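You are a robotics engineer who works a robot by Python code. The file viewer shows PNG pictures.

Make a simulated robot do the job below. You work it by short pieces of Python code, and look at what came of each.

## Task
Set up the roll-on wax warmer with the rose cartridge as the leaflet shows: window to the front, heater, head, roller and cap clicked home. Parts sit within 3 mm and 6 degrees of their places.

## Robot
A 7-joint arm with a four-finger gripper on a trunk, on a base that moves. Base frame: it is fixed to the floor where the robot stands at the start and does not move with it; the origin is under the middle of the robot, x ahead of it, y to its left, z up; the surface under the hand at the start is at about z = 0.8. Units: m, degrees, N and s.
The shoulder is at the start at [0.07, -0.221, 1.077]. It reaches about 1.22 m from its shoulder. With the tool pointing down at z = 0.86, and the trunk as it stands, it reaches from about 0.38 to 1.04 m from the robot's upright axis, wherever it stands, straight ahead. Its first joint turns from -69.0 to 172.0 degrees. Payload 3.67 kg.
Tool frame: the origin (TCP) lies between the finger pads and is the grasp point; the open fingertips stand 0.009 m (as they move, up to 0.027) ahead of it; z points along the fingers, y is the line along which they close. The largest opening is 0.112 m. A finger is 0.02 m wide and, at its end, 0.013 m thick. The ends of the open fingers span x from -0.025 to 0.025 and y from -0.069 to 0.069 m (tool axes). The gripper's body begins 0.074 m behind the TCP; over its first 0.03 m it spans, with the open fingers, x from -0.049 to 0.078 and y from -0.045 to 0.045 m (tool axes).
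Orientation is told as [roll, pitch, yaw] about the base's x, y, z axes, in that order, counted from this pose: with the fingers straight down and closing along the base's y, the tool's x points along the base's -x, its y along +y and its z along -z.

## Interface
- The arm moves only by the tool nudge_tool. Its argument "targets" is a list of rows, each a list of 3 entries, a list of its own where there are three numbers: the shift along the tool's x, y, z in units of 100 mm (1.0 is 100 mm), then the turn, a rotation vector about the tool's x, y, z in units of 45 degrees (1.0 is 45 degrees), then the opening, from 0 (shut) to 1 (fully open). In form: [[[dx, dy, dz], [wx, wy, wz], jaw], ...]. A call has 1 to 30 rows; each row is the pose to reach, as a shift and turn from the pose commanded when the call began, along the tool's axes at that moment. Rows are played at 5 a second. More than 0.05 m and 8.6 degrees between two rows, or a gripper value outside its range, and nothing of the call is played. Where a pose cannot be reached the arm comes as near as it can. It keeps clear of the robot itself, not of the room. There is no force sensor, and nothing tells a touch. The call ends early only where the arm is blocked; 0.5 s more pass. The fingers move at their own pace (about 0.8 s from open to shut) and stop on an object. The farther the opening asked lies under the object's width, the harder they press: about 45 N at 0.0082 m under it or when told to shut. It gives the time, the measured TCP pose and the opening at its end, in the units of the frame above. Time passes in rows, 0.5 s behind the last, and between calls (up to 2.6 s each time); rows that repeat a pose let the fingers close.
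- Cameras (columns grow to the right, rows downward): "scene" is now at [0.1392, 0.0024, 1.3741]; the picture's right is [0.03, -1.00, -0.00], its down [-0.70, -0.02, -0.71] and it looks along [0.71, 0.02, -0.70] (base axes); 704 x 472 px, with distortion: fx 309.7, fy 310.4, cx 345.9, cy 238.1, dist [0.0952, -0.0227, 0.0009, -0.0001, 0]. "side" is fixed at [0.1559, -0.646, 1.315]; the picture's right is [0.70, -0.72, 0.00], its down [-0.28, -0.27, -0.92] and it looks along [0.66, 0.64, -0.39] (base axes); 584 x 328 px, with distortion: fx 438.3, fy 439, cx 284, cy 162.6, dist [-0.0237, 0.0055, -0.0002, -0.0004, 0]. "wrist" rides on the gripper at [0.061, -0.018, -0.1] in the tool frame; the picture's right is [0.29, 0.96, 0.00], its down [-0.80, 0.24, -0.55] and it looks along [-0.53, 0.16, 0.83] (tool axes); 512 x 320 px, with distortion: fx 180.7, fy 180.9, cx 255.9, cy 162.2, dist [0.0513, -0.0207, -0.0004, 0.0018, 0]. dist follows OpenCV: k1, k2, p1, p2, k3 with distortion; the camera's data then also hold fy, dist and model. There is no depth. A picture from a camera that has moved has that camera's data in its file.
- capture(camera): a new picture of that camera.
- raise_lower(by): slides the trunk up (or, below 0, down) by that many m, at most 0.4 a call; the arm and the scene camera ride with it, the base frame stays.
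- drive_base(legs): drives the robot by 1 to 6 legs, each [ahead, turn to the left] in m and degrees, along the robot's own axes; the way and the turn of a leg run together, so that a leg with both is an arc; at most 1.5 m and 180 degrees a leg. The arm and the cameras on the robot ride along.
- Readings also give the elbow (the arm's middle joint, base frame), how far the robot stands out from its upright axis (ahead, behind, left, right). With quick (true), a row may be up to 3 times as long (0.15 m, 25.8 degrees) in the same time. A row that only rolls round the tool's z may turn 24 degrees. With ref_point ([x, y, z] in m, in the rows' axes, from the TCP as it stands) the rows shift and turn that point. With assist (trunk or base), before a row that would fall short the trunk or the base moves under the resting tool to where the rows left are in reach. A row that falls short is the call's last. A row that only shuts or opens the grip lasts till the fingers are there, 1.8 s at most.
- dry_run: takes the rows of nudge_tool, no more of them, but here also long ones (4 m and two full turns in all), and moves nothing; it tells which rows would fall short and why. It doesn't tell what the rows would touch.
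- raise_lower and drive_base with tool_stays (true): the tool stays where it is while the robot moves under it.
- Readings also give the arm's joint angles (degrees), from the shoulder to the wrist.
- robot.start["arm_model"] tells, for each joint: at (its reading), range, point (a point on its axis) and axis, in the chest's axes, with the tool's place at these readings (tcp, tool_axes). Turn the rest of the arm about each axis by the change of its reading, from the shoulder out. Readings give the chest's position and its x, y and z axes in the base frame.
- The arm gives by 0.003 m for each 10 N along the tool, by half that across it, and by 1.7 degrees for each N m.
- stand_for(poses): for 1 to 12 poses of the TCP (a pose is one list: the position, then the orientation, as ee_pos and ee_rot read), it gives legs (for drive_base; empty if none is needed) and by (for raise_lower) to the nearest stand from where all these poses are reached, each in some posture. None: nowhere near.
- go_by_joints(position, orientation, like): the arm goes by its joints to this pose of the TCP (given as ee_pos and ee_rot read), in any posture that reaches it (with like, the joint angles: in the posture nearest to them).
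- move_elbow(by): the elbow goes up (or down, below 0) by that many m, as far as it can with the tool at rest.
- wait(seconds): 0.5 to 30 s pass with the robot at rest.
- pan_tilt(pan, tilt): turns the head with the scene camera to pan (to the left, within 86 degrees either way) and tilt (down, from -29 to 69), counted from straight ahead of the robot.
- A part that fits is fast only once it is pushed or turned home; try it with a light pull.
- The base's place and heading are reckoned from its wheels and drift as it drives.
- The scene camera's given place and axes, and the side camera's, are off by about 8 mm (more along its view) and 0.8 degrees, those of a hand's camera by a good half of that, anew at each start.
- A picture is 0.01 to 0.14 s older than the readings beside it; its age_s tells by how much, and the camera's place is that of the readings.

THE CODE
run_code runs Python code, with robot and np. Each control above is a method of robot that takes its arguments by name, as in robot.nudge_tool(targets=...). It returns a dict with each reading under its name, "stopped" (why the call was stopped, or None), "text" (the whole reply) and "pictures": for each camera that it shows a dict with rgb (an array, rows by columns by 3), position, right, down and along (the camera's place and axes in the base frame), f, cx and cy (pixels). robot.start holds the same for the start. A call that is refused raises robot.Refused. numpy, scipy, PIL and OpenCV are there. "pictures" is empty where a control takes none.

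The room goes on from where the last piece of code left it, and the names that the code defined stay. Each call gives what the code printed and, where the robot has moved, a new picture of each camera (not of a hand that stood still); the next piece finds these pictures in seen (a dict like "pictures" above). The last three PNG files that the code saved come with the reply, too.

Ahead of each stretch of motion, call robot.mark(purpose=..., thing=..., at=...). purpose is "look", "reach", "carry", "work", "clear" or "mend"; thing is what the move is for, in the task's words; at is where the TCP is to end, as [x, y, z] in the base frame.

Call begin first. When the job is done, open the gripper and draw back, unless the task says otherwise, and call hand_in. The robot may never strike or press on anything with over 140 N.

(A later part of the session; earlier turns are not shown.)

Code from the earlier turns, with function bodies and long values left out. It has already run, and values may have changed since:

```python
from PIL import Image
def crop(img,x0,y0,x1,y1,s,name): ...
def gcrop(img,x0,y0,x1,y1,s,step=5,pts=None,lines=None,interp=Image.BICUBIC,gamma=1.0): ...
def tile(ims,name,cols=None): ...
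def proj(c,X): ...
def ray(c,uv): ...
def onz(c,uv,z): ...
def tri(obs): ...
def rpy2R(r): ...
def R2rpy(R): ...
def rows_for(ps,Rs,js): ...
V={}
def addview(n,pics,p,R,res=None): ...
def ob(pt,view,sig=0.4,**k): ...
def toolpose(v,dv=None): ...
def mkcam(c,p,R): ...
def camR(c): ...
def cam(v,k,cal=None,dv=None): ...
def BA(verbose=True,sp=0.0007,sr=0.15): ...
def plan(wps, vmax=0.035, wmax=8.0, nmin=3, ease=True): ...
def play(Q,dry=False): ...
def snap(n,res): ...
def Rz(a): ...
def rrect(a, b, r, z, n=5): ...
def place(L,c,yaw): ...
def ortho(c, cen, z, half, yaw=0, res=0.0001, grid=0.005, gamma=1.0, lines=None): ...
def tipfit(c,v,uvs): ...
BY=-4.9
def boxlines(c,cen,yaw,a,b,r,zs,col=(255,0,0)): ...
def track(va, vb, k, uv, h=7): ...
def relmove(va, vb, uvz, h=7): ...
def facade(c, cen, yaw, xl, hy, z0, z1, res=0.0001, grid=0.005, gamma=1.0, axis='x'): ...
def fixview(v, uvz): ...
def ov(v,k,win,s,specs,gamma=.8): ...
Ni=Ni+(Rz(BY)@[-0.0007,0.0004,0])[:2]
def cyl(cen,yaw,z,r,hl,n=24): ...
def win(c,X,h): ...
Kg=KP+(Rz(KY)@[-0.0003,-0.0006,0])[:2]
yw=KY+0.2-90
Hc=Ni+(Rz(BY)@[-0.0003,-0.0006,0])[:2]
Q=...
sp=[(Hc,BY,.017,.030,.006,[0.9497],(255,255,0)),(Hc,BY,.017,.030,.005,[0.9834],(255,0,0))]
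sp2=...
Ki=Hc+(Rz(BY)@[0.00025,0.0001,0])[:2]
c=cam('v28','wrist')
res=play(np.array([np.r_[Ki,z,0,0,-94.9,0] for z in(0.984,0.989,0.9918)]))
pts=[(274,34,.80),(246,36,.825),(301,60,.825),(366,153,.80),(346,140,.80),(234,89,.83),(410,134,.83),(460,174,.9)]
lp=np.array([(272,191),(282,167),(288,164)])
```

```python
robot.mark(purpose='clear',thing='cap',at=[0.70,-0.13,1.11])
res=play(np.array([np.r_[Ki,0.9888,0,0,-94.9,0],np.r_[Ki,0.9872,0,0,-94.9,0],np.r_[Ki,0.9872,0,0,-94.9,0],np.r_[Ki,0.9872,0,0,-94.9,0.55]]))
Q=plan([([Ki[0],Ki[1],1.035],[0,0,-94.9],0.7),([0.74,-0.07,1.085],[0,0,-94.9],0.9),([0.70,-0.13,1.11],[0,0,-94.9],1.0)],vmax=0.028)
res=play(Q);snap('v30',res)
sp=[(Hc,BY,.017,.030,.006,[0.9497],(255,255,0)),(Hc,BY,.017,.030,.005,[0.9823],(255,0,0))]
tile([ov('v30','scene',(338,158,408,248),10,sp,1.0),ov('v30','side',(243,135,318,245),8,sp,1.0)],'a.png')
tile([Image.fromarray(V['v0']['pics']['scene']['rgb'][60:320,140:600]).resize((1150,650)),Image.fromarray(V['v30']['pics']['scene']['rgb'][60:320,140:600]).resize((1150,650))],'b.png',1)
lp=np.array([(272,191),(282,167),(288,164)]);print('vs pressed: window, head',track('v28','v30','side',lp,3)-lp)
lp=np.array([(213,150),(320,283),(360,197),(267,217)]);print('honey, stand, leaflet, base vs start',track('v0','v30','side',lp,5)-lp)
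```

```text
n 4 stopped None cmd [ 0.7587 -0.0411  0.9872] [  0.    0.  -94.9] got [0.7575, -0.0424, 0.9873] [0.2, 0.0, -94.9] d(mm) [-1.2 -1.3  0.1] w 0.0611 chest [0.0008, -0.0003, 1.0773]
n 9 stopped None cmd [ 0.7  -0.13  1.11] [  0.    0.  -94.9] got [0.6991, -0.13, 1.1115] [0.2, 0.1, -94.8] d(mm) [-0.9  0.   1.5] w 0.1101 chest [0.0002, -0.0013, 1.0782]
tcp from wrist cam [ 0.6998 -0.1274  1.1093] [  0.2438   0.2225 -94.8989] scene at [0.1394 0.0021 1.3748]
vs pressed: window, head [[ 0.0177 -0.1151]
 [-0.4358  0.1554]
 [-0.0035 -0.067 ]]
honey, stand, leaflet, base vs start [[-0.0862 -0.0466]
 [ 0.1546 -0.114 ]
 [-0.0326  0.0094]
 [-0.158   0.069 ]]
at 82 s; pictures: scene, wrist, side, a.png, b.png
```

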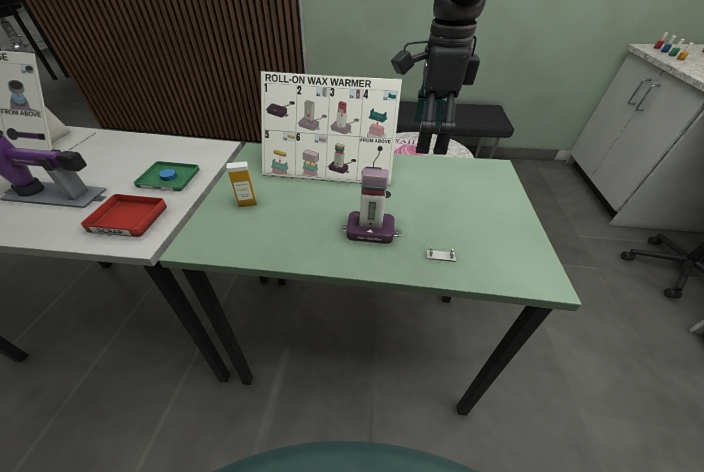

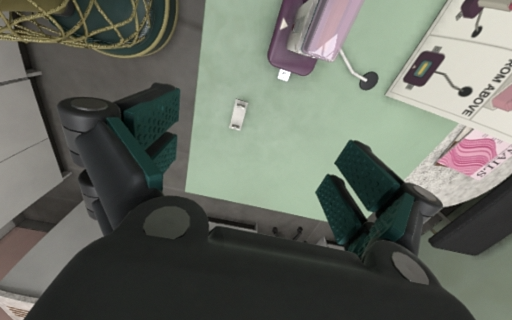

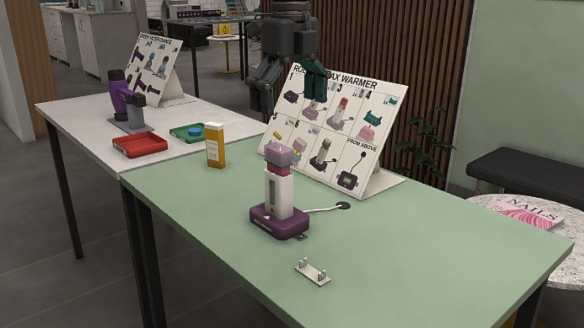

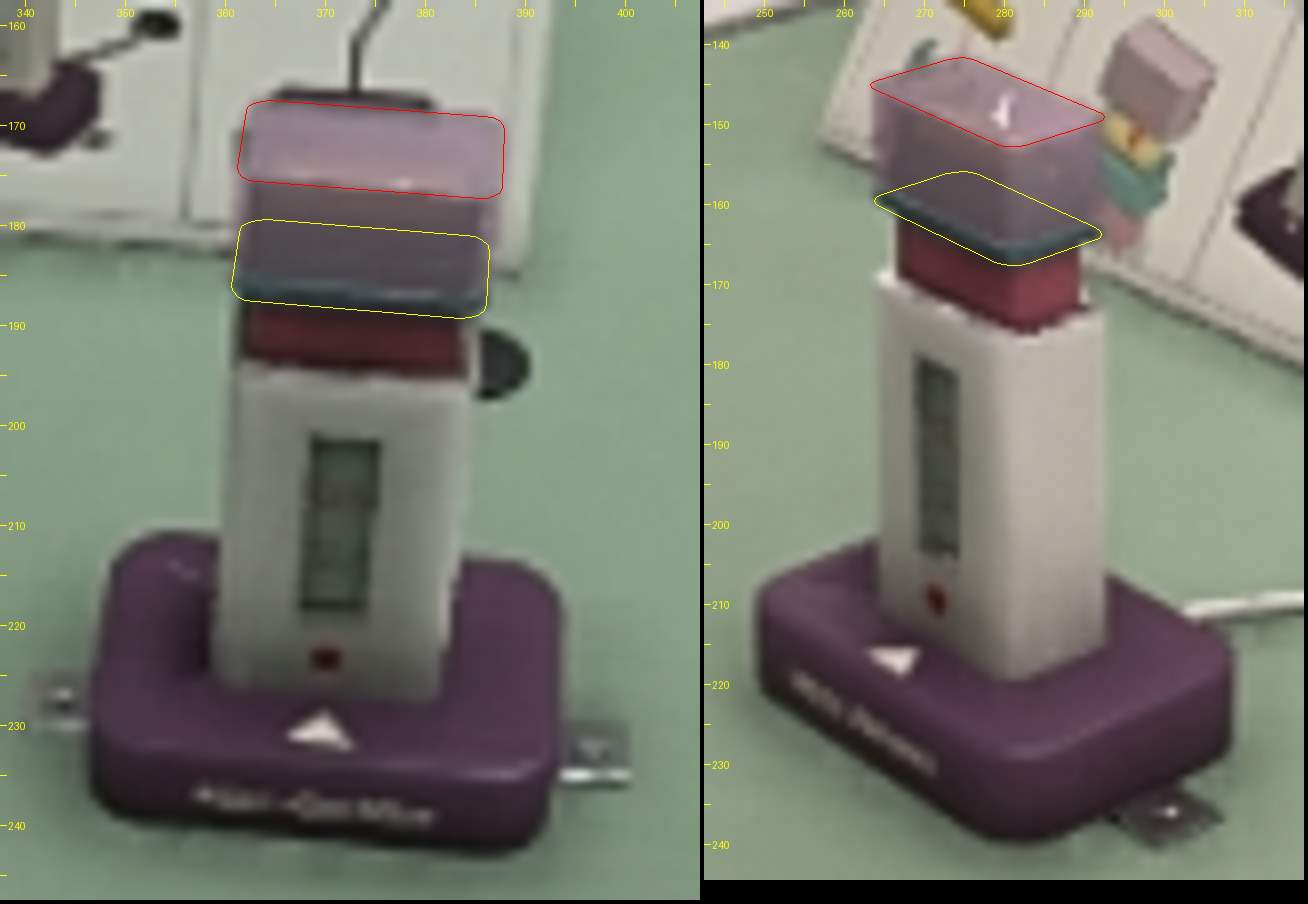

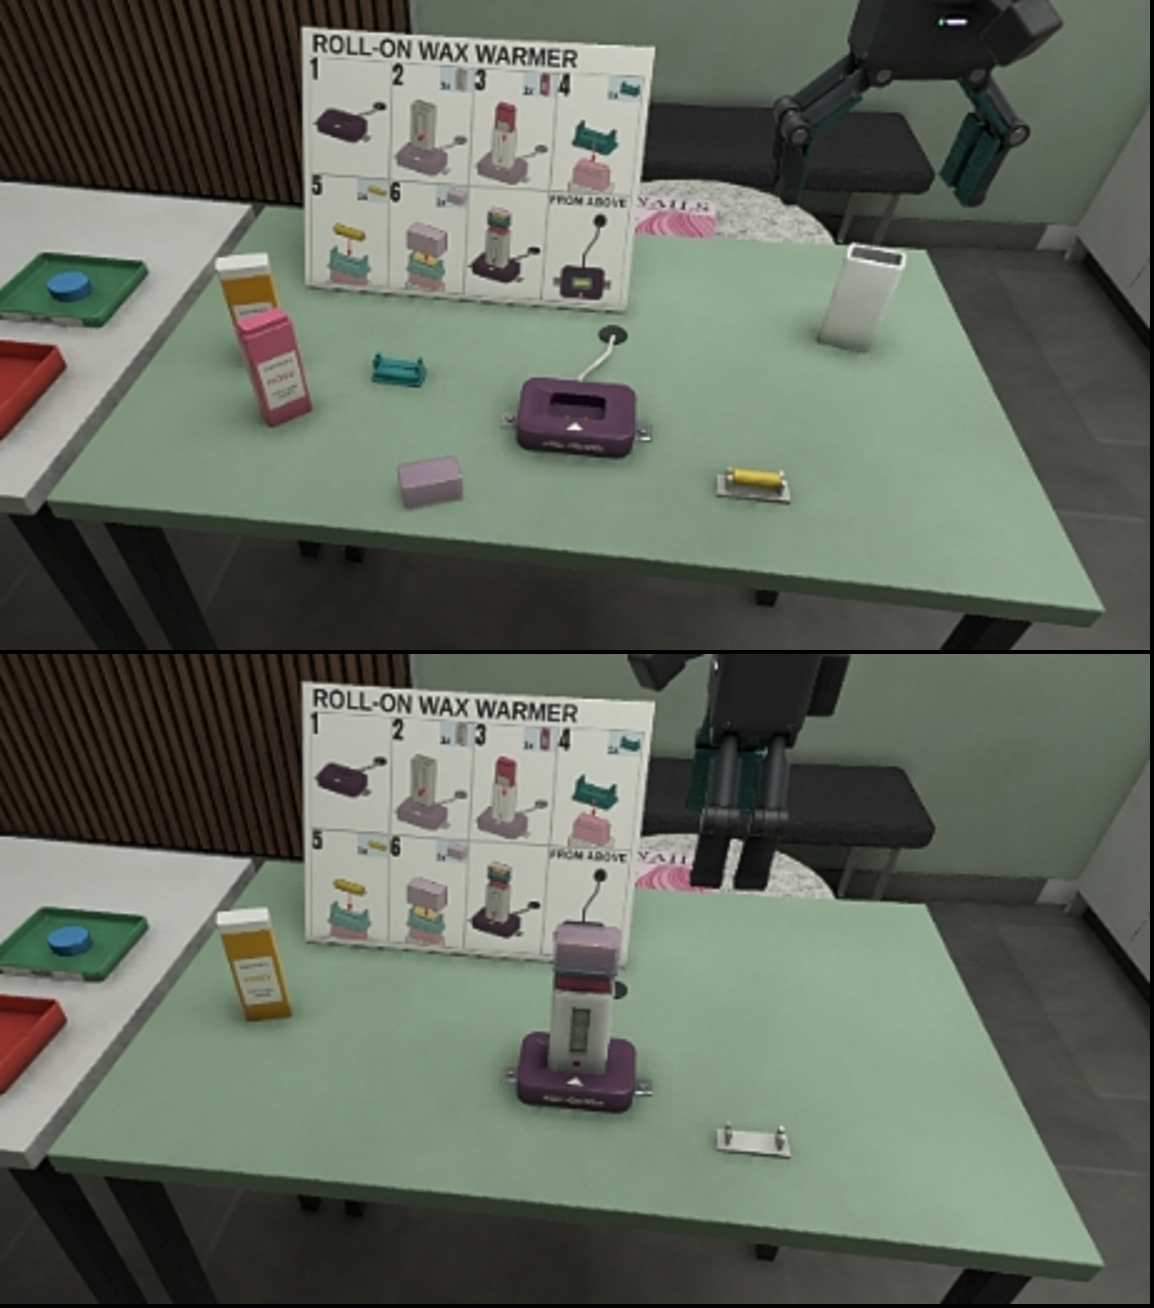

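Request:
hand_in()

```text
Handed in.
```

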